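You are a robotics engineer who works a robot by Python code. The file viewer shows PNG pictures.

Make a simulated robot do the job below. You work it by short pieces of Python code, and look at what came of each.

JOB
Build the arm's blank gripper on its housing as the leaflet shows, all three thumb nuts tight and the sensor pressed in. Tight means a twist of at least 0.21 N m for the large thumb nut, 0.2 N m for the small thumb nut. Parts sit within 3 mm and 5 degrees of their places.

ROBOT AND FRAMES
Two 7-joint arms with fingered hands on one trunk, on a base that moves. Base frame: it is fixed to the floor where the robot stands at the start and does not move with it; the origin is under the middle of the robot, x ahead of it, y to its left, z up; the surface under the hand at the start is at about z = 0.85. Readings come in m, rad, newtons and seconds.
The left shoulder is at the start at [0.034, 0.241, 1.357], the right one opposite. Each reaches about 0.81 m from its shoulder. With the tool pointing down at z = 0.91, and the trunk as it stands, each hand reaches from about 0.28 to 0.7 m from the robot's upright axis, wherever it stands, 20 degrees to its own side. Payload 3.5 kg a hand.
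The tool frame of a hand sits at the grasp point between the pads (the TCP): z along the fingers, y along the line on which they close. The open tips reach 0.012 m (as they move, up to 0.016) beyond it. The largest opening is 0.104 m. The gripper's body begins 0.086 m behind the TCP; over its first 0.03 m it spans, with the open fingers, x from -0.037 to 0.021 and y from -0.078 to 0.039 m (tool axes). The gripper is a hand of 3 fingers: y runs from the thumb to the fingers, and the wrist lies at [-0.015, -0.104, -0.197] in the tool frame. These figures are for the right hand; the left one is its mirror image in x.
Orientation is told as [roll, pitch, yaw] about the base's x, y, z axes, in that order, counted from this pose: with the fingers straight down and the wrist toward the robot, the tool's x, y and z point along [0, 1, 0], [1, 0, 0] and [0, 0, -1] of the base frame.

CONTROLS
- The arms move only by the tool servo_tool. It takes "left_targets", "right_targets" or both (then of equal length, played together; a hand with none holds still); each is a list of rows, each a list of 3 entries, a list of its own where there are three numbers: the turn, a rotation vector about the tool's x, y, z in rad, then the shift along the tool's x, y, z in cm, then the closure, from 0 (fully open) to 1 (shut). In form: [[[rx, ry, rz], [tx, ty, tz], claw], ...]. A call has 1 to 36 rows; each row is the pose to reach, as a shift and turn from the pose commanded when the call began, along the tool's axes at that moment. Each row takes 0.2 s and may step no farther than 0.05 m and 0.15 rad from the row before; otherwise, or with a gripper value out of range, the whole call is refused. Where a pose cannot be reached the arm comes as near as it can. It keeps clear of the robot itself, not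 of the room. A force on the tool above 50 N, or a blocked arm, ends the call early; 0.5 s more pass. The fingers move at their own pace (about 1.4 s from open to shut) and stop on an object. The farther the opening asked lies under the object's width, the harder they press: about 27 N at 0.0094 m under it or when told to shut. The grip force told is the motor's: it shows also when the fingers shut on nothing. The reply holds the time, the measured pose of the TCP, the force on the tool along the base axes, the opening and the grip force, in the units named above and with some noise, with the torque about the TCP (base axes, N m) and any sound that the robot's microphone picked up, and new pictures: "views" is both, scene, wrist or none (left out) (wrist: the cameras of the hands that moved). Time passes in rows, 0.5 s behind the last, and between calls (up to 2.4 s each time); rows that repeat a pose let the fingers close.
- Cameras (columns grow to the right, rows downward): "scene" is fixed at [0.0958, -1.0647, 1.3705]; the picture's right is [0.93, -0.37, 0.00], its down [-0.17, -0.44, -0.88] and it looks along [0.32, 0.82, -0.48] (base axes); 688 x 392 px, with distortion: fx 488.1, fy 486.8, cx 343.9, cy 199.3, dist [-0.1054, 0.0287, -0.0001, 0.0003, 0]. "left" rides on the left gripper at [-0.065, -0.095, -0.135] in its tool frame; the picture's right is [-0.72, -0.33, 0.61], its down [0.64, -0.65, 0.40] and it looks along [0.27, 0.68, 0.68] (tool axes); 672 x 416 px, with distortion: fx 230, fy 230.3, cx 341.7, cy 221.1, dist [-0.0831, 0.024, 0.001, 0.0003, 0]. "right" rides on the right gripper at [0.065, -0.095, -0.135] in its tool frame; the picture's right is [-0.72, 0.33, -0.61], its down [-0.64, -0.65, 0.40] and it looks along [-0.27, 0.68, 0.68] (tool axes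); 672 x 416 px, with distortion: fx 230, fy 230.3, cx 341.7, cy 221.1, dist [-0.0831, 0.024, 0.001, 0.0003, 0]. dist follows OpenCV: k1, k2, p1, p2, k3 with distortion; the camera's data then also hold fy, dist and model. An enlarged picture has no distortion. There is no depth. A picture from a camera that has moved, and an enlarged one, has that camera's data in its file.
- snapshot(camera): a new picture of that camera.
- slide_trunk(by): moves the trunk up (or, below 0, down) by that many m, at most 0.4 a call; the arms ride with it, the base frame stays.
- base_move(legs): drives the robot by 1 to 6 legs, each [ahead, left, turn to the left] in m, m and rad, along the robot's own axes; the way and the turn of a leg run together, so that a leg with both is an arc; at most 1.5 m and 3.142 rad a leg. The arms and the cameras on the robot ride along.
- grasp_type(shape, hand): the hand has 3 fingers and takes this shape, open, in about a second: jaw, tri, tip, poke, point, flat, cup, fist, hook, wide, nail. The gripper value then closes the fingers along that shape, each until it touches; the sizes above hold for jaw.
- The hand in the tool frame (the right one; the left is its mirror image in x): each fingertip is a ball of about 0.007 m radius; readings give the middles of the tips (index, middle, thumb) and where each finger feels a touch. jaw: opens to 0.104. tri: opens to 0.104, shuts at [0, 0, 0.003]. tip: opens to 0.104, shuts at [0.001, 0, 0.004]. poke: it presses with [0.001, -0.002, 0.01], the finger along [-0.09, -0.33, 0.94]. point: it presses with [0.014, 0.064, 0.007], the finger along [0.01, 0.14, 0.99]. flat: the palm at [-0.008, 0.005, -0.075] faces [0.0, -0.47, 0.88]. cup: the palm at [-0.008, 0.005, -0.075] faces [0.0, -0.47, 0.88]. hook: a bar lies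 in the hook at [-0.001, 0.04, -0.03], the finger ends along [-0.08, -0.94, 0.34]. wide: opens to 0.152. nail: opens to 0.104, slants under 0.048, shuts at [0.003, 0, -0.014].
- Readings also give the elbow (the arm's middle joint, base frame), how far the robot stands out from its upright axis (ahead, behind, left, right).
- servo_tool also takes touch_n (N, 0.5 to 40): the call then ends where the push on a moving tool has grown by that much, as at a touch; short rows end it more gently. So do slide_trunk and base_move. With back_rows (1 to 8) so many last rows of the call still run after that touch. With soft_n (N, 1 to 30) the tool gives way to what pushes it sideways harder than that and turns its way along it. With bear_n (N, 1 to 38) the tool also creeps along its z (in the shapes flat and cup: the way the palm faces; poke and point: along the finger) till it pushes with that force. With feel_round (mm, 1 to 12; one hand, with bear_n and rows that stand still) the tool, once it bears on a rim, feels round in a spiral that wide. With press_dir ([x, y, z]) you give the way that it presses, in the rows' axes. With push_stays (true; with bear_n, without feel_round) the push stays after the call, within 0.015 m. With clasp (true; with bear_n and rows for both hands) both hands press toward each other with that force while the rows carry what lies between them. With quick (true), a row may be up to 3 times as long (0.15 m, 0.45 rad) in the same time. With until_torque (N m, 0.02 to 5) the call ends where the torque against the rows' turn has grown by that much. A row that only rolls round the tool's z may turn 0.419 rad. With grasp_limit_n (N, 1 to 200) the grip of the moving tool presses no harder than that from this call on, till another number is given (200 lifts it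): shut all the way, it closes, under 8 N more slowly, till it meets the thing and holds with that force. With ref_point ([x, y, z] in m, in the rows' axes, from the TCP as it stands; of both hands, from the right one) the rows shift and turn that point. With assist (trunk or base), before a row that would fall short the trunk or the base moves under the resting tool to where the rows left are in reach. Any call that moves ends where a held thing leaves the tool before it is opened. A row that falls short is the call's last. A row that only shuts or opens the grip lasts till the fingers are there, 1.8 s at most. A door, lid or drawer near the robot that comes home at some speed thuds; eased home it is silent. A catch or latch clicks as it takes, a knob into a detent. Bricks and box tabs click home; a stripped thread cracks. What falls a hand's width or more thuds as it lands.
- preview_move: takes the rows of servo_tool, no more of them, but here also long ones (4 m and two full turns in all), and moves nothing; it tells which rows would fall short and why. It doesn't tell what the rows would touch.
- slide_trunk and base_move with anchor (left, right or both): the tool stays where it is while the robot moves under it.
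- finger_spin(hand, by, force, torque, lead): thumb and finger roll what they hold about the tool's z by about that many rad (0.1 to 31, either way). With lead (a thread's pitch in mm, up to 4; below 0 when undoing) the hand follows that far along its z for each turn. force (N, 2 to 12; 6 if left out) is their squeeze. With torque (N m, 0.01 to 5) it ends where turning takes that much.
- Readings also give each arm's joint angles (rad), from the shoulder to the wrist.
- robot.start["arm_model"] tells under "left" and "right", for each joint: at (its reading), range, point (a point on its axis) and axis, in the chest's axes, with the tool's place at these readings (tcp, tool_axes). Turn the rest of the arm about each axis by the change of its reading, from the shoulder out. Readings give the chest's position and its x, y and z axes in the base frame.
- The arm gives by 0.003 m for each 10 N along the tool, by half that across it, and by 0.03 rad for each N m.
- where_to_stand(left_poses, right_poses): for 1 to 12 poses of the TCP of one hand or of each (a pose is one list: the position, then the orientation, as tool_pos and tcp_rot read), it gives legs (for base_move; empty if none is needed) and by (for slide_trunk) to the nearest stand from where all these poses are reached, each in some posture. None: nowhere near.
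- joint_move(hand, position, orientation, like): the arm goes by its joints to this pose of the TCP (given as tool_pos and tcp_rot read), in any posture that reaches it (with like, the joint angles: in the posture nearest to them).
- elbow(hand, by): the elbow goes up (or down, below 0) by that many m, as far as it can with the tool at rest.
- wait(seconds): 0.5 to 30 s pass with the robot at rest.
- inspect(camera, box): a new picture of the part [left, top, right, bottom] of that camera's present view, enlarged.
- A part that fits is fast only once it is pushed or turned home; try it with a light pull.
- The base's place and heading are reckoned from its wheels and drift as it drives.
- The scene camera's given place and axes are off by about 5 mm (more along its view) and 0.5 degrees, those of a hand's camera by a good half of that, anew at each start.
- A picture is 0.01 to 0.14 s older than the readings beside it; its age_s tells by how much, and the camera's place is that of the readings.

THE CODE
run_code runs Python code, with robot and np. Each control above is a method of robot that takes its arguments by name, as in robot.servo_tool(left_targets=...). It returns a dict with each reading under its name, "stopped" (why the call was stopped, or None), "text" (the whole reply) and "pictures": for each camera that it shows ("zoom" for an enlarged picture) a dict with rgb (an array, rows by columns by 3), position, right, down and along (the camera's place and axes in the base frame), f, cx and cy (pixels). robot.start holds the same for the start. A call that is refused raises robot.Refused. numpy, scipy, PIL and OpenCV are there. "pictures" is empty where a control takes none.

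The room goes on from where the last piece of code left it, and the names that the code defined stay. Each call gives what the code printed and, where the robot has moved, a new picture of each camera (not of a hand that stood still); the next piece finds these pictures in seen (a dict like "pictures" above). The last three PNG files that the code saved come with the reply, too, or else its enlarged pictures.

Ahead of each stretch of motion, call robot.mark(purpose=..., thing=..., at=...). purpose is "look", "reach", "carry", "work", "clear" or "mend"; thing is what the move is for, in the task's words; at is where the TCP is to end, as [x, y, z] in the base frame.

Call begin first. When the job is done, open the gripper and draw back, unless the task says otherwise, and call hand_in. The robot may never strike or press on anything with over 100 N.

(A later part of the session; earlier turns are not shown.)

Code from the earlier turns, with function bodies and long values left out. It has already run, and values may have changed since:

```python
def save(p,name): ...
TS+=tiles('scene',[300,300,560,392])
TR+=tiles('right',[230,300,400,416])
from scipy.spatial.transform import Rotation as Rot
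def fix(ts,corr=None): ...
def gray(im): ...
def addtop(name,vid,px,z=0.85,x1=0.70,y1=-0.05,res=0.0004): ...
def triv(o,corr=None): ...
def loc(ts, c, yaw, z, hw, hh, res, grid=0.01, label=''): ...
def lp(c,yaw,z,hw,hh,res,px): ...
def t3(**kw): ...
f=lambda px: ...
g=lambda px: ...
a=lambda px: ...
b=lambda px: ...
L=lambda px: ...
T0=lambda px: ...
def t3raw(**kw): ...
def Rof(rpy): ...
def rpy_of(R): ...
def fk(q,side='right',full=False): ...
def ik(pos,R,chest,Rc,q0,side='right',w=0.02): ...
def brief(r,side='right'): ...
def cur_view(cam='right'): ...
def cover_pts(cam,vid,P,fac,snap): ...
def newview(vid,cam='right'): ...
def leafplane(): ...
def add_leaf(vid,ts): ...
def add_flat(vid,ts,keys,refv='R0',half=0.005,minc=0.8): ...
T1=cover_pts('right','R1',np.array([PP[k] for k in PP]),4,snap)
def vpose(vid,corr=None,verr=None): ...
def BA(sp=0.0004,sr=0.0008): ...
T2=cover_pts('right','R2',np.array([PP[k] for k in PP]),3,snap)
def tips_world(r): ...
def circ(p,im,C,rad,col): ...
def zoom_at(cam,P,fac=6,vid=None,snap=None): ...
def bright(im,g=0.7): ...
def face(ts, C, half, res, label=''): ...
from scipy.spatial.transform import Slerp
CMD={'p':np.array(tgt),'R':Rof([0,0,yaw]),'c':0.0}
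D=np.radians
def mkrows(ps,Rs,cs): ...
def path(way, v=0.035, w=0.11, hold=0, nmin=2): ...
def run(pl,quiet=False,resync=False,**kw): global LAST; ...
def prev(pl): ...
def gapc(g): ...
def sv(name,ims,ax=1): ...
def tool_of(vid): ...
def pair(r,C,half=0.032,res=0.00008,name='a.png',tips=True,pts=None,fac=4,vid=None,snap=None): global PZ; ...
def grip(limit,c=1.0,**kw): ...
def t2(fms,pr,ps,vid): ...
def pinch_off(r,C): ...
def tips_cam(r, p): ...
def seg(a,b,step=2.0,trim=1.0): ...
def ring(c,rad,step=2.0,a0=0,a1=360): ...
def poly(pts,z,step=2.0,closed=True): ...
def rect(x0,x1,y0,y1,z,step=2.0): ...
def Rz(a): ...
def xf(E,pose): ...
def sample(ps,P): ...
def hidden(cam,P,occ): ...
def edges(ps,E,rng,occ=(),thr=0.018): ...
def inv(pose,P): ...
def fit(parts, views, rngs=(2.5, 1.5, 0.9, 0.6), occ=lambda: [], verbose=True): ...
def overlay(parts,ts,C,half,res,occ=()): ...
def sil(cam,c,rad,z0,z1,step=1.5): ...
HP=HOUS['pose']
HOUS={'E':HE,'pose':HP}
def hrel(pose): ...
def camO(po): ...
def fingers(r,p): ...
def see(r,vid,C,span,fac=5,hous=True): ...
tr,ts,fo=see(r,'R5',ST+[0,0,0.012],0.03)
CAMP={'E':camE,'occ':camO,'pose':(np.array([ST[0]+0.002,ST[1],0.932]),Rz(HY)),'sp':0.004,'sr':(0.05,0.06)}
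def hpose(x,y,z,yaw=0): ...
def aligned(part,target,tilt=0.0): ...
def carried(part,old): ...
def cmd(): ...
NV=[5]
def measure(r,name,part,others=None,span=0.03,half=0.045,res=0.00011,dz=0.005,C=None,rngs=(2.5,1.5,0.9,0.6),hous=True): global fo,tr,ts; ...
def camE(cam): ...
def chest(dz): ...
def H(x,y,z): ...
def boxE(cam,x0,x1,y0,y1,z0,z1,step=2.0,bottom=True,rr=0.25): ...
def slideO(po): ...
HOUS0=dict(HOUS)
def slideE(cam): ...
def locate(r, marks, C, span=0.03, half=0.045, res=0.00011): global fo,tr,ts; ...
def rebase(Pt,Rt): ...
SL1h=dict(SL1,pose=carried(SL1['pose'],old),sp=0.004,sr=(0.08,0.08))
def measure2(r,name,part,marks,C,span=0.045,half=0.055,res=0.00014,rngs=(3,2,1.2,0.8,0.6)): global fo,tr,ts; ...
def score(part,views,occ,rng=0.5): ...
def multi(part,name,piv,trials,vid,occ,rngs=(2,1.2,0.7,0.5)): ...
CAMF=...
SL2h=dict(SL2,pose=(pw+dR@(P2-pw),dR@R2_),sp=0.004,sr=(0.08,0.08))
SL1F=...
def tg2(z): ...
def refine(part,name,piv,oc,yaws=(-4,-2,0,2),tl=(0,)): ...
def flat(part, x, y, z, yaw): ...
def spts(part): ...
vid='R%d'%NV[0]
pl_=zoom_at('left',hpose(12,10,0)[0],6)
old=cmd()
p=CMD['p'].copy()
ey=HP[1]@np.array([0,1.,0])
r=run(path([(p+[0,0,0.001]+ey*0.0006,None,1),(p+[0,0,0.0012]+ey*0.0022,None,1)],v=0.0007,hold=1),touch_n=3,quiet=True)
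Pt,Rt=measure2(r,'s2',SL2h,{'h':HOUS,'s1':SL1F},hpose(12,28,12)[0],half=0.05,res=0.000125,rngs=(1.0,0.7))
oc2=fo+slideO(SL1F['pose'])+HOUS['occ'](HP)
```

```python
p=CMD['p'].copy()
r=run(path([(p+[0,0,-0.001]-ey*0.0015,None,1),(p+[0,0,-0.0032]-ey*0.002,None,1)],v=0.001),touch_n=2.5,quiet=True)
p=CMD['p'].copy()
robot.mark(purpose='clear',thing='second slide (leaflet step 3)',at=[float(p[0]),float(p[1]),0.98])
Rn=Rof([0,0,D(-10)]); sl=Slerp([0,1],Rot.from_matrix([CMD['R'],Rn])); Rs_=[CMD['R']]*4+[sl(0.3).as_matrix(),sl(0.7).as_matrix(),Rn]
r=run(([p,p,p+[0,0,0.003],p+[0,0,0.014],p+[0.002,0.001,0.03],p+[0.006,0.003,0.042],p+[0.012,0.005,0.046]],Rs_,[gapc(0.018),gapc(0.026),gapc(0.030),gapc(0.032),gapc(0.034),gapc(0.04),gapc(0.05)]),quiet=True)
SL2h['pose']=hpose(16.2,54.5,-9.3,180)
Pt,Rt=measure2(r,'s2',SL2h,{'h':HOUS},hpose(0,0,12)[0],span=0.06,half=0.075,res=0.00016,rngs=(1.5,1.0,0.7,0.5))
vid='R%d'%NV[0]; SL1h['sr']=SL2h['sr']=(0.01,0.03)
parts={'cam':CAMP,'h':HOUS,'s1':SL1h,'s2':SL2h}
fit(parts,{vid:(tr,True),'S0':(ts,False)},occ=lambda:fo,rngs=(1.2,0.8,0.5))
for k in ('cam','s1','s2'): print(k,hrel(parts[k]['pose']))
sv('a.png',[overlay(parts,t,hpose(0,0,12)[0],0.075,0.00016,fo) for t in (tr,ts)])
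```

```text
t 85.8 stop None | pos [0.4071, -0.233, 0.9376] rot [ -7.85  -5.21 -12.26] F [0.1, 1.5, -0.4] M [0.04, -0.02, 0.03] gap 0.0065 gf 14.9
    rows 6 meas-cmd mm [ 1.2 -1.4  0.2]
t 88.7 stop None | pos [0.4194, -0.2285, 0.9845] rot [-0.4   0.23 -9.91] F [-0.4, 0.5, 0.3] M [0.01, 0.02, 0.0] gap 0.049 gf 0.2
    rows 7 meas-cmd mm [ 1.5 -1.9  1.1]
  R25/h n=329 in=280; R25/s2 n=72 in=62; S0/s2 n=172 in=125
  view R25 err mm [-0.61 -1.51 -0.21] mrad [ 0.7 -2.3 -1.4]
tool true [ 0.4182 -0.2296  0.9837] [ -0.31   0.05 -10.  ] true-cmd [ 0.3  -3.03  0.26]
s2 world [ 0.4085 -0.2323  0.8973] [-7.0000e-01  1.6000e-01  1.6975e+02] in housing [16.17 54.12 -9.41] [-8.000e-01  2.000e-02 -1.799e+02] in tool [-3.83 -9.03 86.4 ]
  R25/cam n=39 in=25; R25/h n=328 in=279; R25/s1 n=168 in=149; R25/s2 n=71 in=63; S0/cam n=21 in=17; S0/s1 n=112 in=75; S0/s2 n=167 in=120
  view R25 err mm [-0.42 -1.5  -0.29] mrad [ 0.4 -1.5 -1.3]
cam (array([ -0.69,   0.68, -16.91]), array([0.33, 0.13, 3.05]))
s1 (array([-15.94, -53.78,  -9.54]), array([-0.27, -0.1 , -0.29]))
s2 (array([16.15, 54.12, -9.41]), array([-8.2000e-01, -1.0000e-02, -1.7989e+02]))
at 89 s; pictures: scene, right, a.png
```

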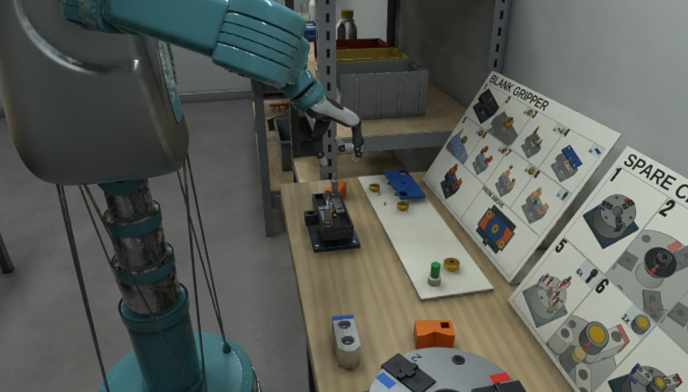

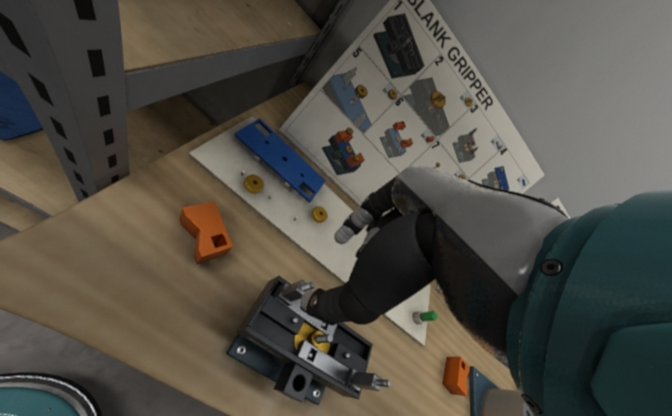

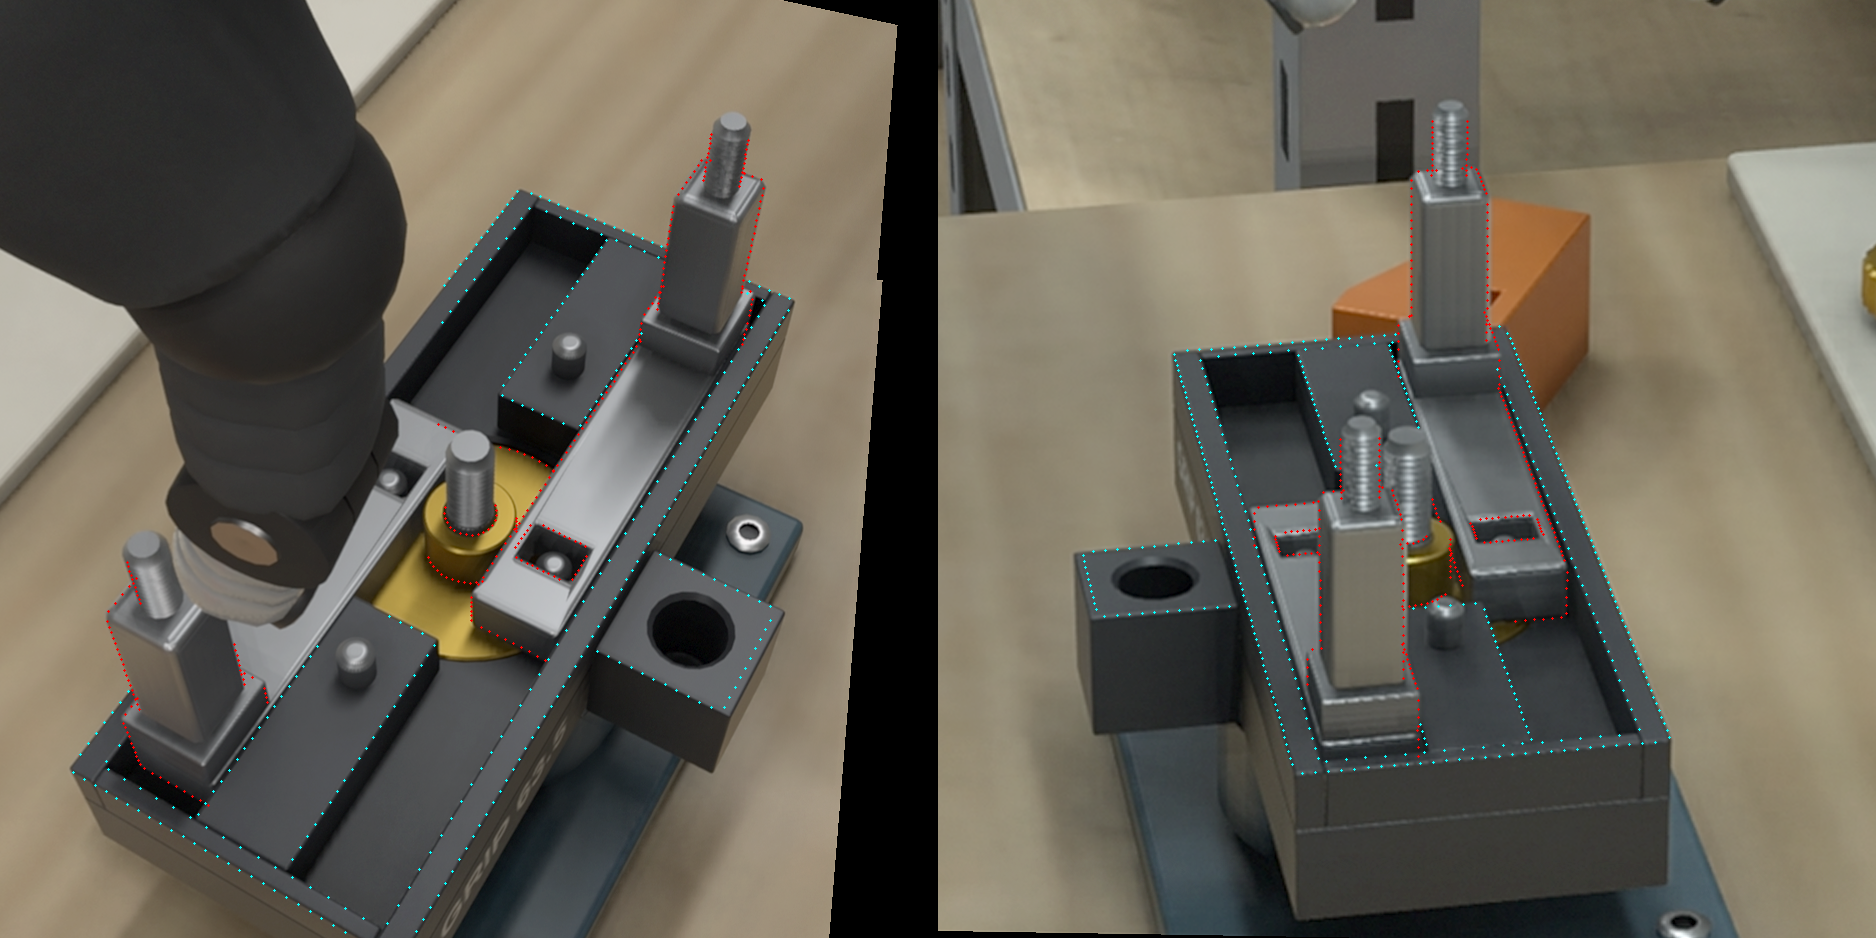

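```python
SL1F=dict(SL1h,sp=None); SL2F=dict(SL2h,sp=None); rebase(Pt,Rt)
def coverE(cam):
    return np.vstack([boxE(cam,-28.7,28.7,-69.9,69.9,0,6.0,2.0,rr=0.1),rect(8.0,24.6,42.5,66.8,6.0,1.5),rect(-24.6,-8.0,-66.8,-42.5,6.0,1.5),ring((0,0,6.0),4.6,1.0),ring((0,35,6.0),3.5,1.0),ring((0,-35,6.0),3.5,1.0)])
def coverO(po): return [('b',po,(-28.4,-42,0.2),(28.4,42,5.7)),('b',po,(-28.4,42,0.2),(7.7,69.6,5.7)),('b',po,(-7.7,-69.6,0.2),(28.4,-42,5.7))]
COV={'E':coverE,'occ':coverO,'pose':(np.array([0.601,-0.170,0.8672]),Rz(D(-10.4))),'sp':0.002,'sr':(0.003,0.03)}
fit({'cov':COV,'h':HOUS0},{'S0':(TS,False),'R0':(TR,True),'R1':(T1,True)},rngs=(1.8,1.0,0.6))
print(COV['pose'][0].round(4),np.degrees(Rot.from_matrix(COV['pose'][1]).as_euler('xyz')).round(2))
sv('a.png',[overlay({'cov':COV},t,COV['pose'][0],0.075,0.00016) for t in (T1,TS)])
cy=Rot.from_matrix(COV['pose'][1]).as_euler('xyz')[2]
sv('b.png',[loc(T2,COV['pose'][0],cy,COV['pose'][0][2]+0.006,0.08,0.04,0.000125)])
```

```text
S0/cov n=356 in=297; R0/cov n=357 in=262; R0/h n=436 in=375; R1/cov n=356 in=262; R1/h n=436 in=381
  view R0 err mm [ 0.47 -0.19 -0.93] mrad [ 1.4 -0.7 -1.5]
  view R1 err mm [0.09 0.05 0.08] mrad [-1.1  0.8 -2.5]
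[ 0.6011 -0.17    0.8665] [ -0.41  -0.18 -10.45]
at 89 s; pictures: a.png, b.png
```

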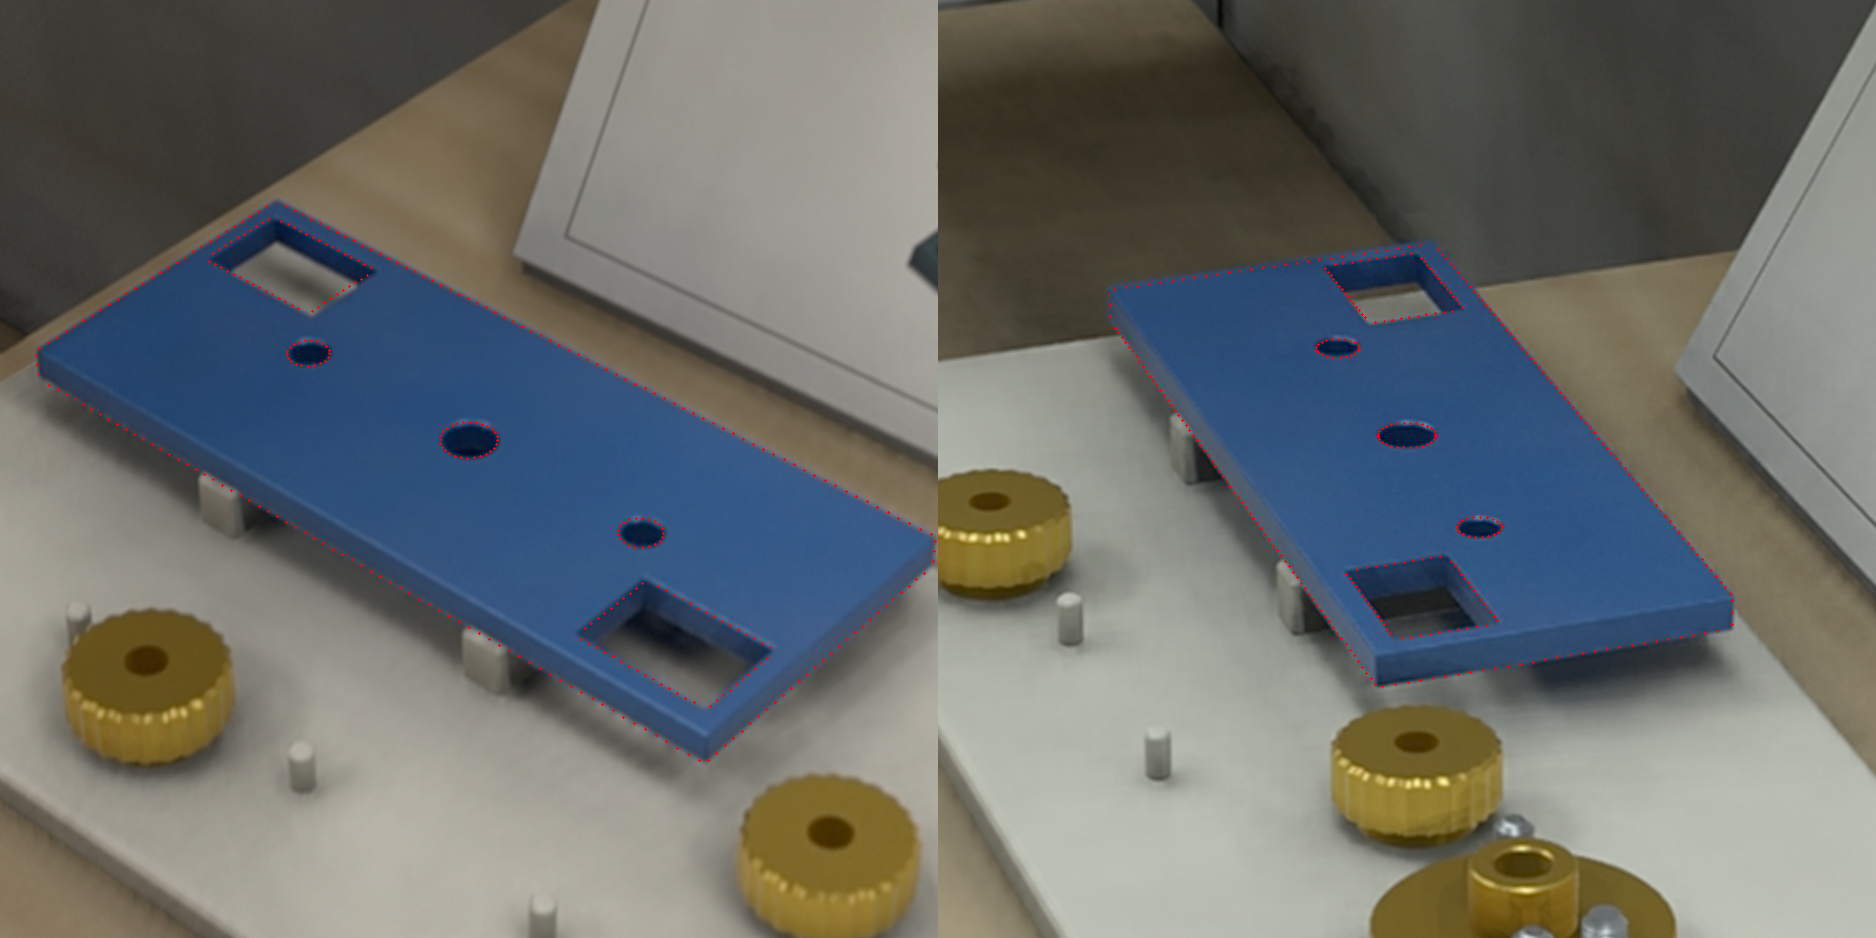

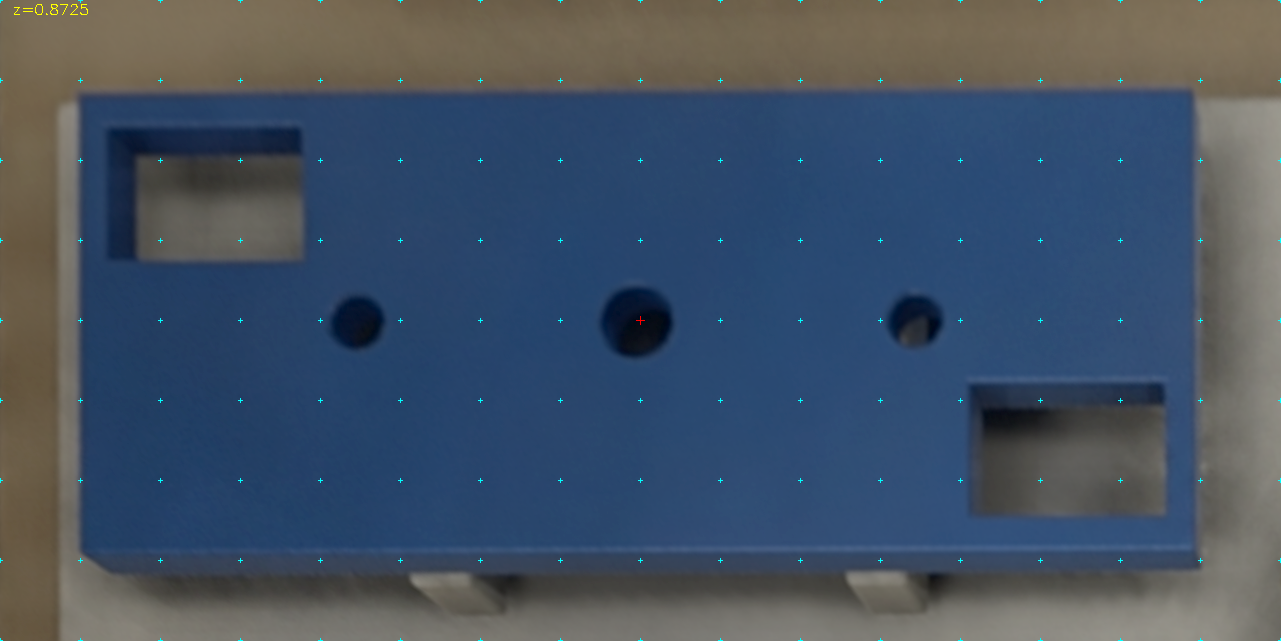

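```python
gc=COV['pose'][0].copy()
robot.mark(purpose='reach',thing='cover (leaflet step 4)',at=[float(gc[0]),float(gc[1]),0.874])
r=robot.grasp_type(shape='jaw',hand='right'); brief(r); CMD['c']=0.0
Rg=Rof([0,0,cy])
pl=path([((0.52,-0.198,0.972),Rg,gapc(0.085)),((gc[0]-0.006,gc[1]-0.001,0.925),Rg,gapc(0.072)),((gc[0]-0.0005,gc[1]+0.001,0.890),Rg,gapc(0.068))],v=0.028,hold=1)
pv=prev(pl)
if 'every row is in reach' in pv['text']:
    r=run(pl)
    Pt,Rt=locate(r,{'cov':COV},gc+[0,0,0.01],span=0.06,half=0.075,res=0.00016)
    print('cover middle in tool',(Rt.T@(gc+[0,0,0.003]-Pt)*1000).round(2))
```

```text
t 89.5 stop None | pos [0.4192, -0.2285, 0.9843] rot [-0.4   0.23 -9.91] F [-0.3, 0.0, -0.2] M [-0.03, 0.0, 0.0] gap 0.0934 gf 0.1
preview: every row is in reach | right fingertips at the last pose, as now bent (base frame): [[0.66, -0.172, 0.886], [0.655, -0.188, 0.885], [0.542, -0.156, 0.889]]
t 92.7 stop None | pos [0.5996, -0.1686, 0.8897] rot [  0.     0.34 -10.43] F [-0.5, 1.0, -0.1] M [-0.02, -0.02, -0.02] gap 0.0714 gf 0.5
    right_fingertips: [[0.006, 0.0453, 0.004], [-0.0118, 0.0414, 0.0046], [0.0005, -0.0415, 0.0028]] | right_joint angles: [1.278, 0.396, -1.792, 1.162, 0.681, -0.894, 1.421] | right joints allow a turn about the tool's z of: [0.873, -0.524] | chest position: [0.019, 0.0001, 1.3171]
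    rows 12 meas-cmd mm [-1.   0.4 -0.3]
  R26/cov n=217 in=181
  view R26 err mm [ 0.26  0.19 -0.7 ] mrad [ 0.6  1.1 -2.2]
tool true [ 0.5998 -0.1682  0.8884] [-1.000e-02  2.700e-01 -1.056e+01] true-cmd [-0.78  0.82 -1.64]
cover middle in tool [-1.55  1.68 18.83]
at 93 s; pictures: scene, right, a.png
```

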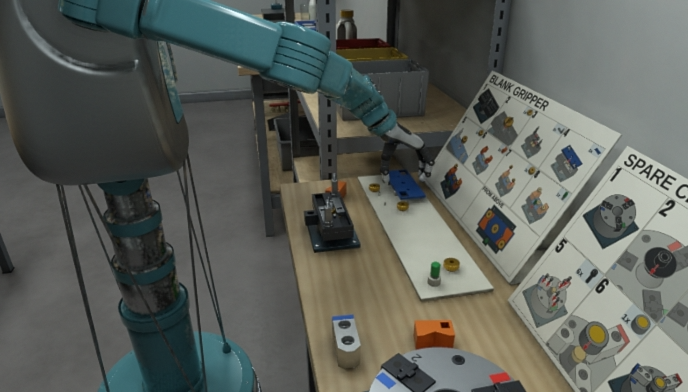

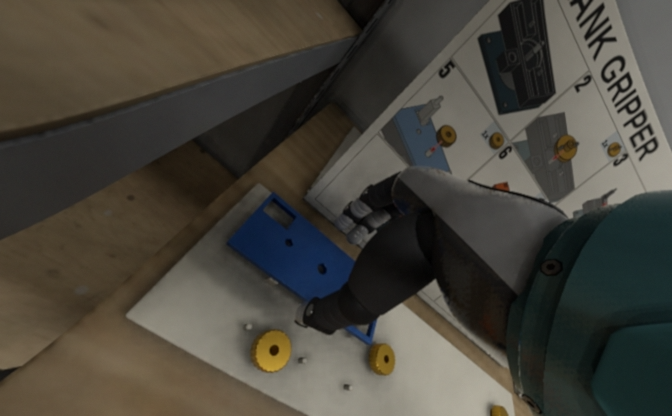

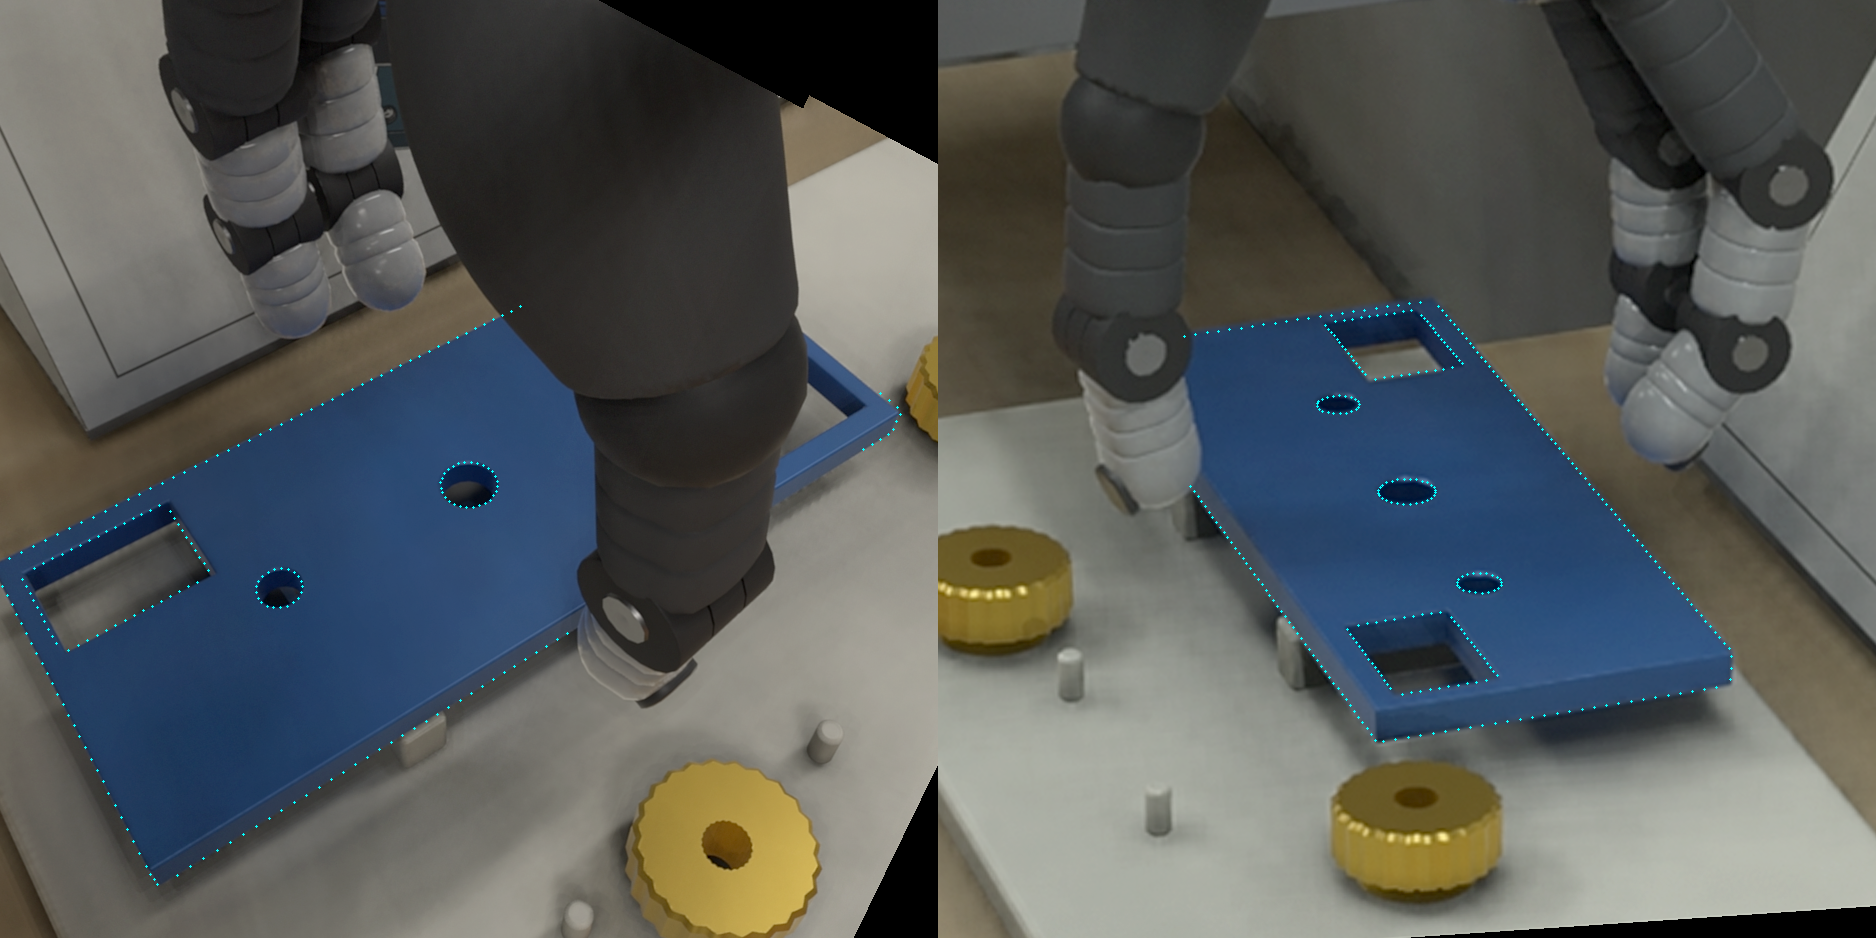

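```python
rebase(Pt,Rt)
pg=gc+[0,0,0.003]-Rg@np.array([-0.001,0.0012,0.0040])
r=run(path([(pg+[0,0,0.003],Rg,gapc(0.068)),(pg,Rg,gapc(0.068))],v=0.005,hold=1),touch_n=3)
Pt,Rt=locate(r,{'cov':COV},gc+[0,0,0.005],span=0.06,half=0.055,res=0.00012)
off=(Rt.T@(gc+[0,0,0.003]-Pt)*1000); print('cover middle in tool',off.round(2))
if abs(off[2]-4)<1.0 and not r['stopped']:
    r=grip(12)
    Pt,Rt=measure2(r,'cov',COV,{},gc+[0,0,0.005],span=0.06,half=0.055,res=0.00012,rngs=(1.5,1.0,0.6))
```

```text
t 94.1 stop None | pos [0.6029, -0.1675, 0.8748] rot [ -0.17  -0.17 -10.03] F [-0.1, -1.0, -0.7] M [0.0, 0.02, 0.01] gap 0.0706 gf 0.1
    right_fingertips: [[0.0059, 0.0403, 0.0037], [-0.0118, 0.0414, 0.0046], [0.0005, -0.0415, 0.0028]] | right_joint angles: [1.246, 0.375, -1.794, 1.114, 0.653, -0.859, 1.424] | right joints allow a turn about the tool's z of: [0.873, -0.524] | chest position: [0.0189, 0.0001, 1.3171]
    rows 6 meas-cmd mm [2.8 1.3 1.3]
  R27/cov n=218 in=193
  view R27 err mm [ 0.49 -0.12 -0.99] mrad [ 0.1  1.2 -1.8]
tool true [ 0.6007 -0.1676  0.8748] [ -0.09  -0.2  -10.03] true-cmd [0.57 1.27 1.32]
cover middle in tool [-2.35  0.83  5.33]
at 94 s; pictures: scene, right, a.png
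```

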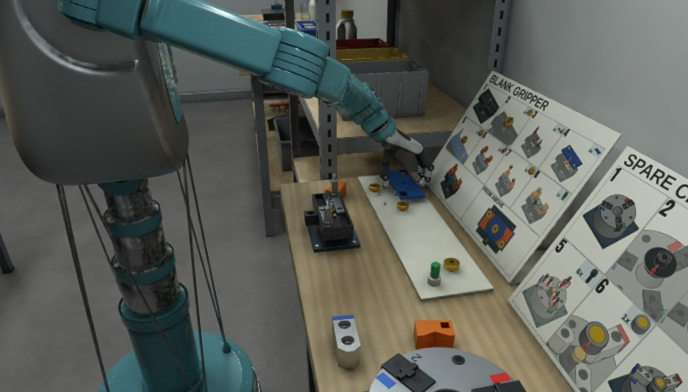

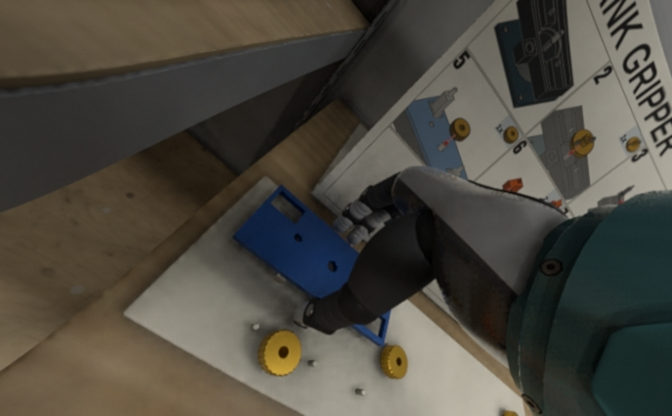

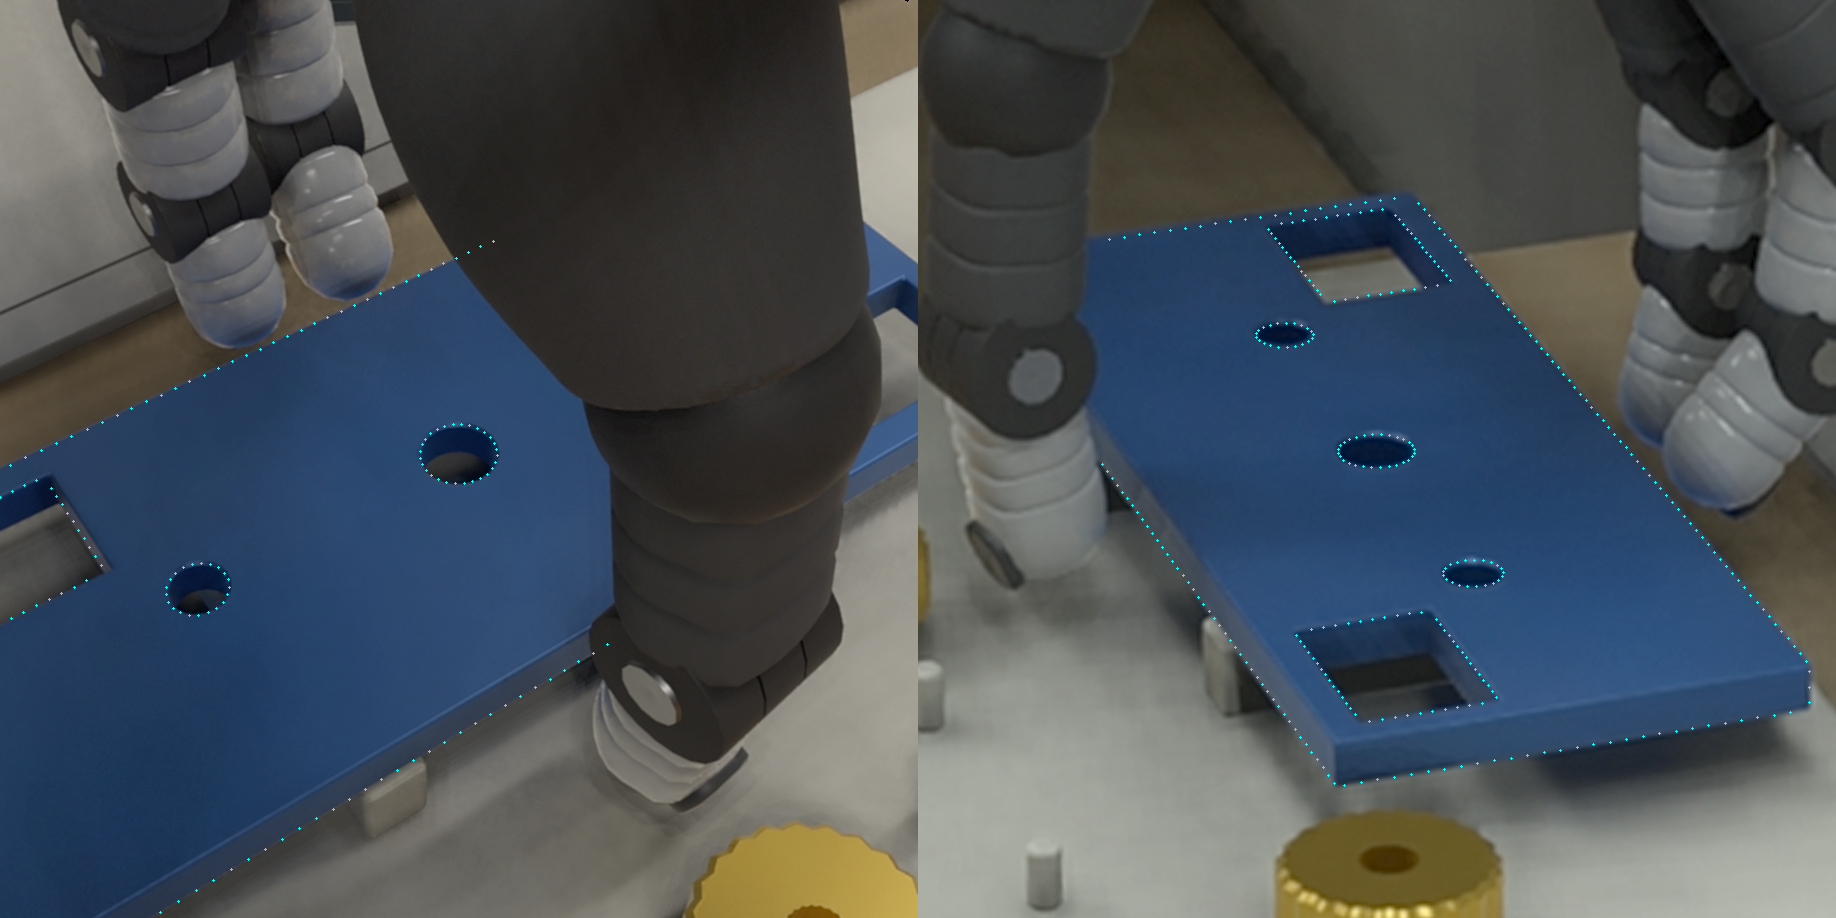

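```python
p=CMD['p']+[0,0,-0.0016]
r=run(([p+[0,0,0.0006],p,p,p],[CMD['R']]*4,[gapc(0.068),gapc(0.064),gapc(0.064),1.0]),grasp_limit_n=12)
COV['sr']=(0.02,0.04)
Pt,Rt=measure2(r,'cov',COV,{},gc+[0,0,0.005],span=0.06,half=0.055,res=0.00012,rngs=(2,1.5,1.0,0.6))
```

```text
t 95.8 stop None | pos [0.6016, -0.1693, 0.8728] rot [ -0.06  -0.17 -10.03] F [-1.4, -0.5, -0.5] M [0.0, 0.01, -0.02] gap 0.0537 gf 12.0
    right_mean force: [0.12, -0.06, -0.48] | right_fingertips: [[0.006, 0.033, 0.0037], [-0.0111, 0.0342, 0.004], [0.0, -0.0348, 0.0031]] | right_touch: [[0.0057, 0.028, 0.0037], [-0.0107, 0.0277, 0.0038], [-0.0006, -0.0303, 0.0029]] | right_joint angles: [1.244, 0.374, -1.794, 1.108, 0.651, -0.855, 1.424] | right joints allow a turn about the tool's z of: [0.873, -0.524] | chest position: [0.0189, 0.0001, 1.3171]
    rows 4 meas-cmd mm [ 1.5 -0.5  0.9]
  R28/cov n=232 in=199; S0/cov n=313 in=251
  view R28 err mm [-0.79 -1.01  0.13] mrad [-0.7  1.5 -1.2]
tool true [ 0.6007 -0.1683  0.8733] [ -0.08  -0.2  -10.  ] true-cmd [0.63 0.56 1.42]
cov world [ 0.6005 -0.1701  0.8666] [ -0.43  -0.36 -10.44] in housing [193.8  149.8  -40.33] [-0.32 -0.22 -0.1 ] in tool [-1.83  0.08  6.74]
at 96 s; pictures: scene, right, a.png
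```

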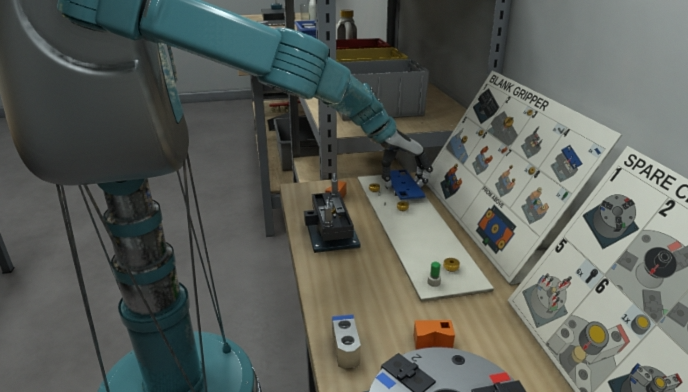

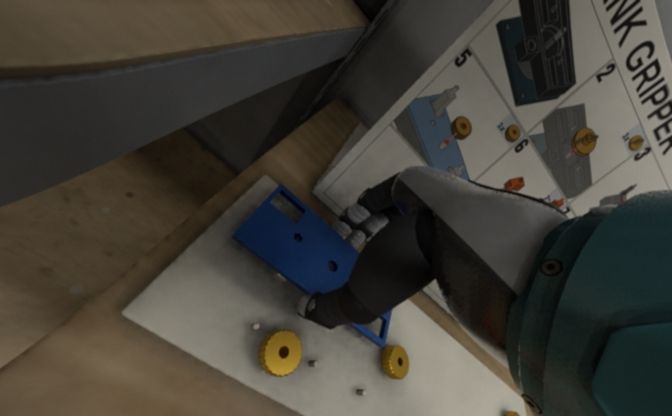

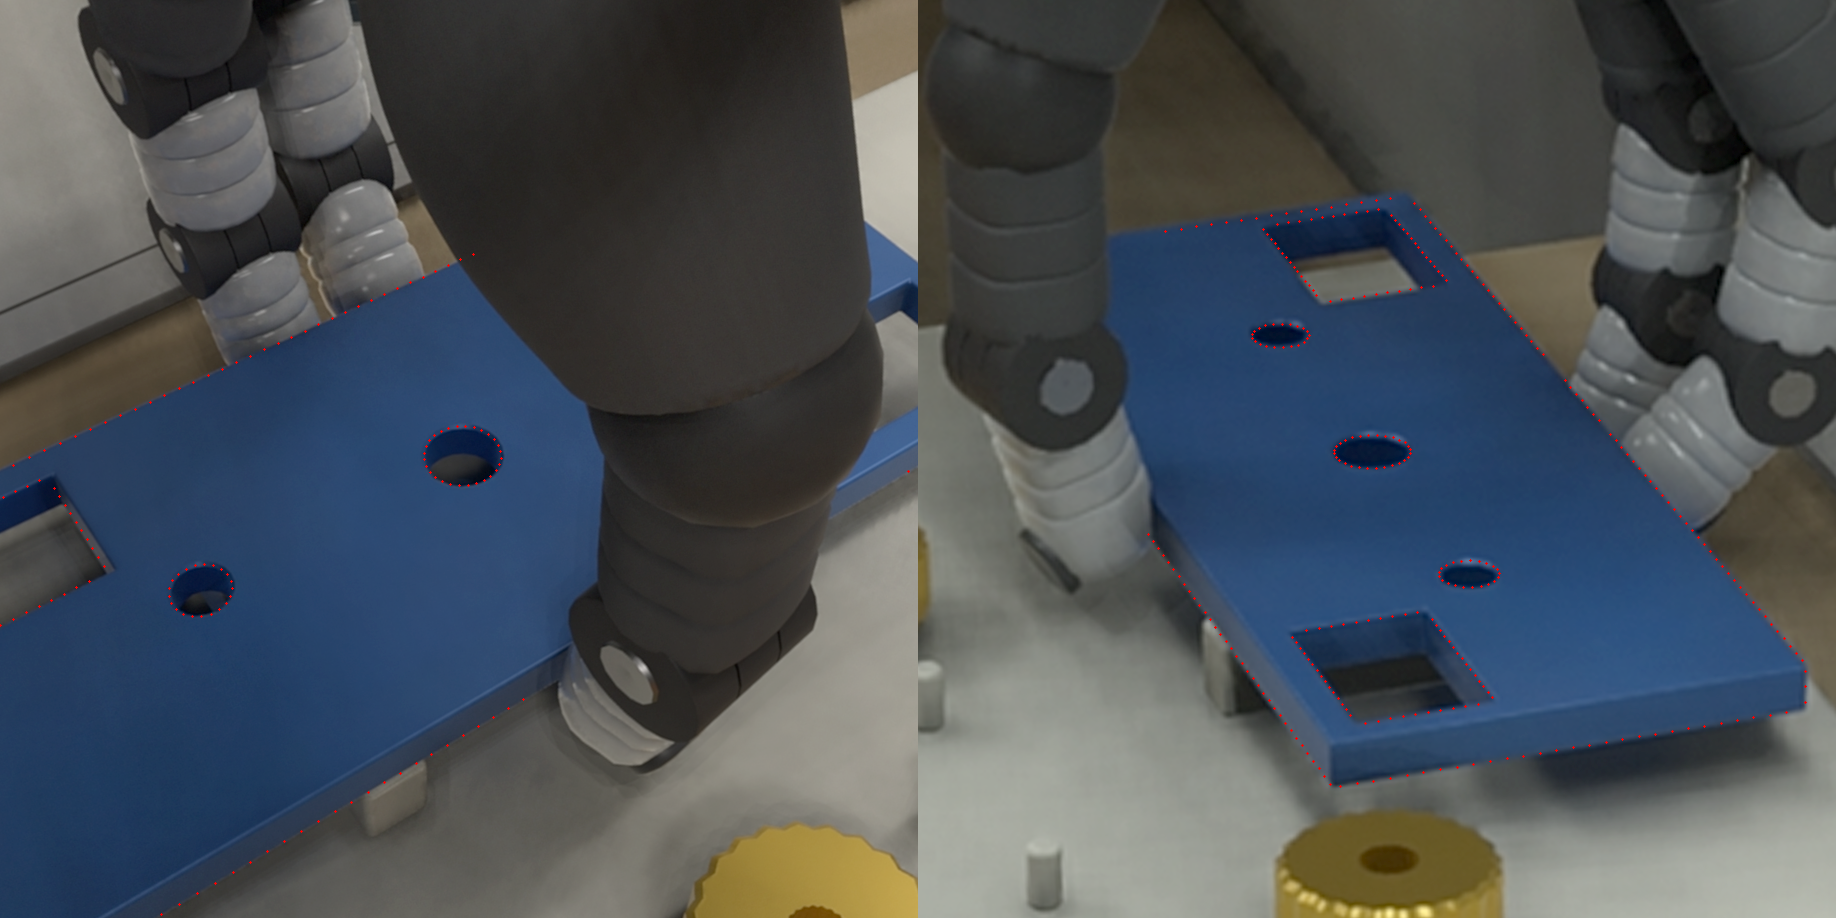

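```python
rebase(Pt,Rt); old=cmd(); p0=CMD['p'].copy()
pE,_=aligned(COV['pose'],hpose(0,0,0))
robot.mark(purpose='carry',thing='cover (leaflet step 4)',at=[float(x) for x in pE])
pH,RH=aligned(COV['pose'],hpose(0,0,59))
pl=path([(p0+[0,0,0.012],None,1),(p0+[-0.02,-0.012,0.06],RH,1),(np.array([0.48,-0.24,pH[2]+0.008]),RH,1),(pH+[0.02,-0.006,0.006],RH,1),(pH,RH,1)],v=0.022,hold=1)
pv=prev(pl)
if 'every row is in reach' in pv['text']:
    r=run(pl); COV['pose']=carried(COV['pose'],old); COV['sp']=0.004; COV['sr']=(0.06,0.06)
    Pt,Rt=measure2(r,'cov',COV,{'h':HOUS,'s1':SL1F,'s2':SL2F},hpose(0,0,45)[0],span=0.065,half=0.08,res=0.00017,rngs=(3,2,1.2,0.7,0.5))
    print(score(COV,(tr,ts),fo))
```

```text
preview: every row is in reach | right fingertips at the last pose, as now bent (base frame): [[0.417, -0.28, 0.968], [0.415, -0.297, 0.968], [0.349, -0.274, 0.969]]
t 99.5 stop None | pos [0.3839, -0.2799, 0.9731] rot [ 0.    0.06 -9.91] F [0.7, 0.1, -0.8] M [0.01, 0.02, 0.01] gap 0.0516 gf 12.0
    right_fingertips: [[0.006, 0.033, 0.0037], [-0.0112, 0.0334, 0.0038], [0.0, -0.0348, 0.0031]] | right_touch: [[0.0056, 0.0276, 0.0045], [-0.0104, 0.0281, 0.0034], [0.0002, -0.0293, 0.0033]] | right_joint angles: [1.381, 1.201, -1.911, 2.334, 0.403, -1.206, 1.649] | right joints allow a turn about the tool's z of: [1.571, -0.873] | chest position: [0.0198, 0.0004, 1.317]
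    rows 18 meas-cmd mm [0.9 0.7 0.6]
  R29/h n=171 in=141; R29/s1 n=77 in=60; R29/cov n=219 in=196; S0/cov n=302 in=202
  view R29 err mm [ 1.01 -1.57  0.92] mrad [ 2.5  5.3 -2.8]
tool true [ 0.3841 -0.2799  0.973 ] [  0.26   0.25 -10.08] true-cmd [1.13 0.75 0.51]
cov world [ 0.3845 -0.2816  0.9656] [  0.35  -0.22 -10.29] in housing [ 1.57  1.12 58.87] [ 0.46 -0.08  0.05] in tool [-1.7   0.73  7.36]
0.8014571948998178
at 100 s; pictures: scene, right, a.png
```

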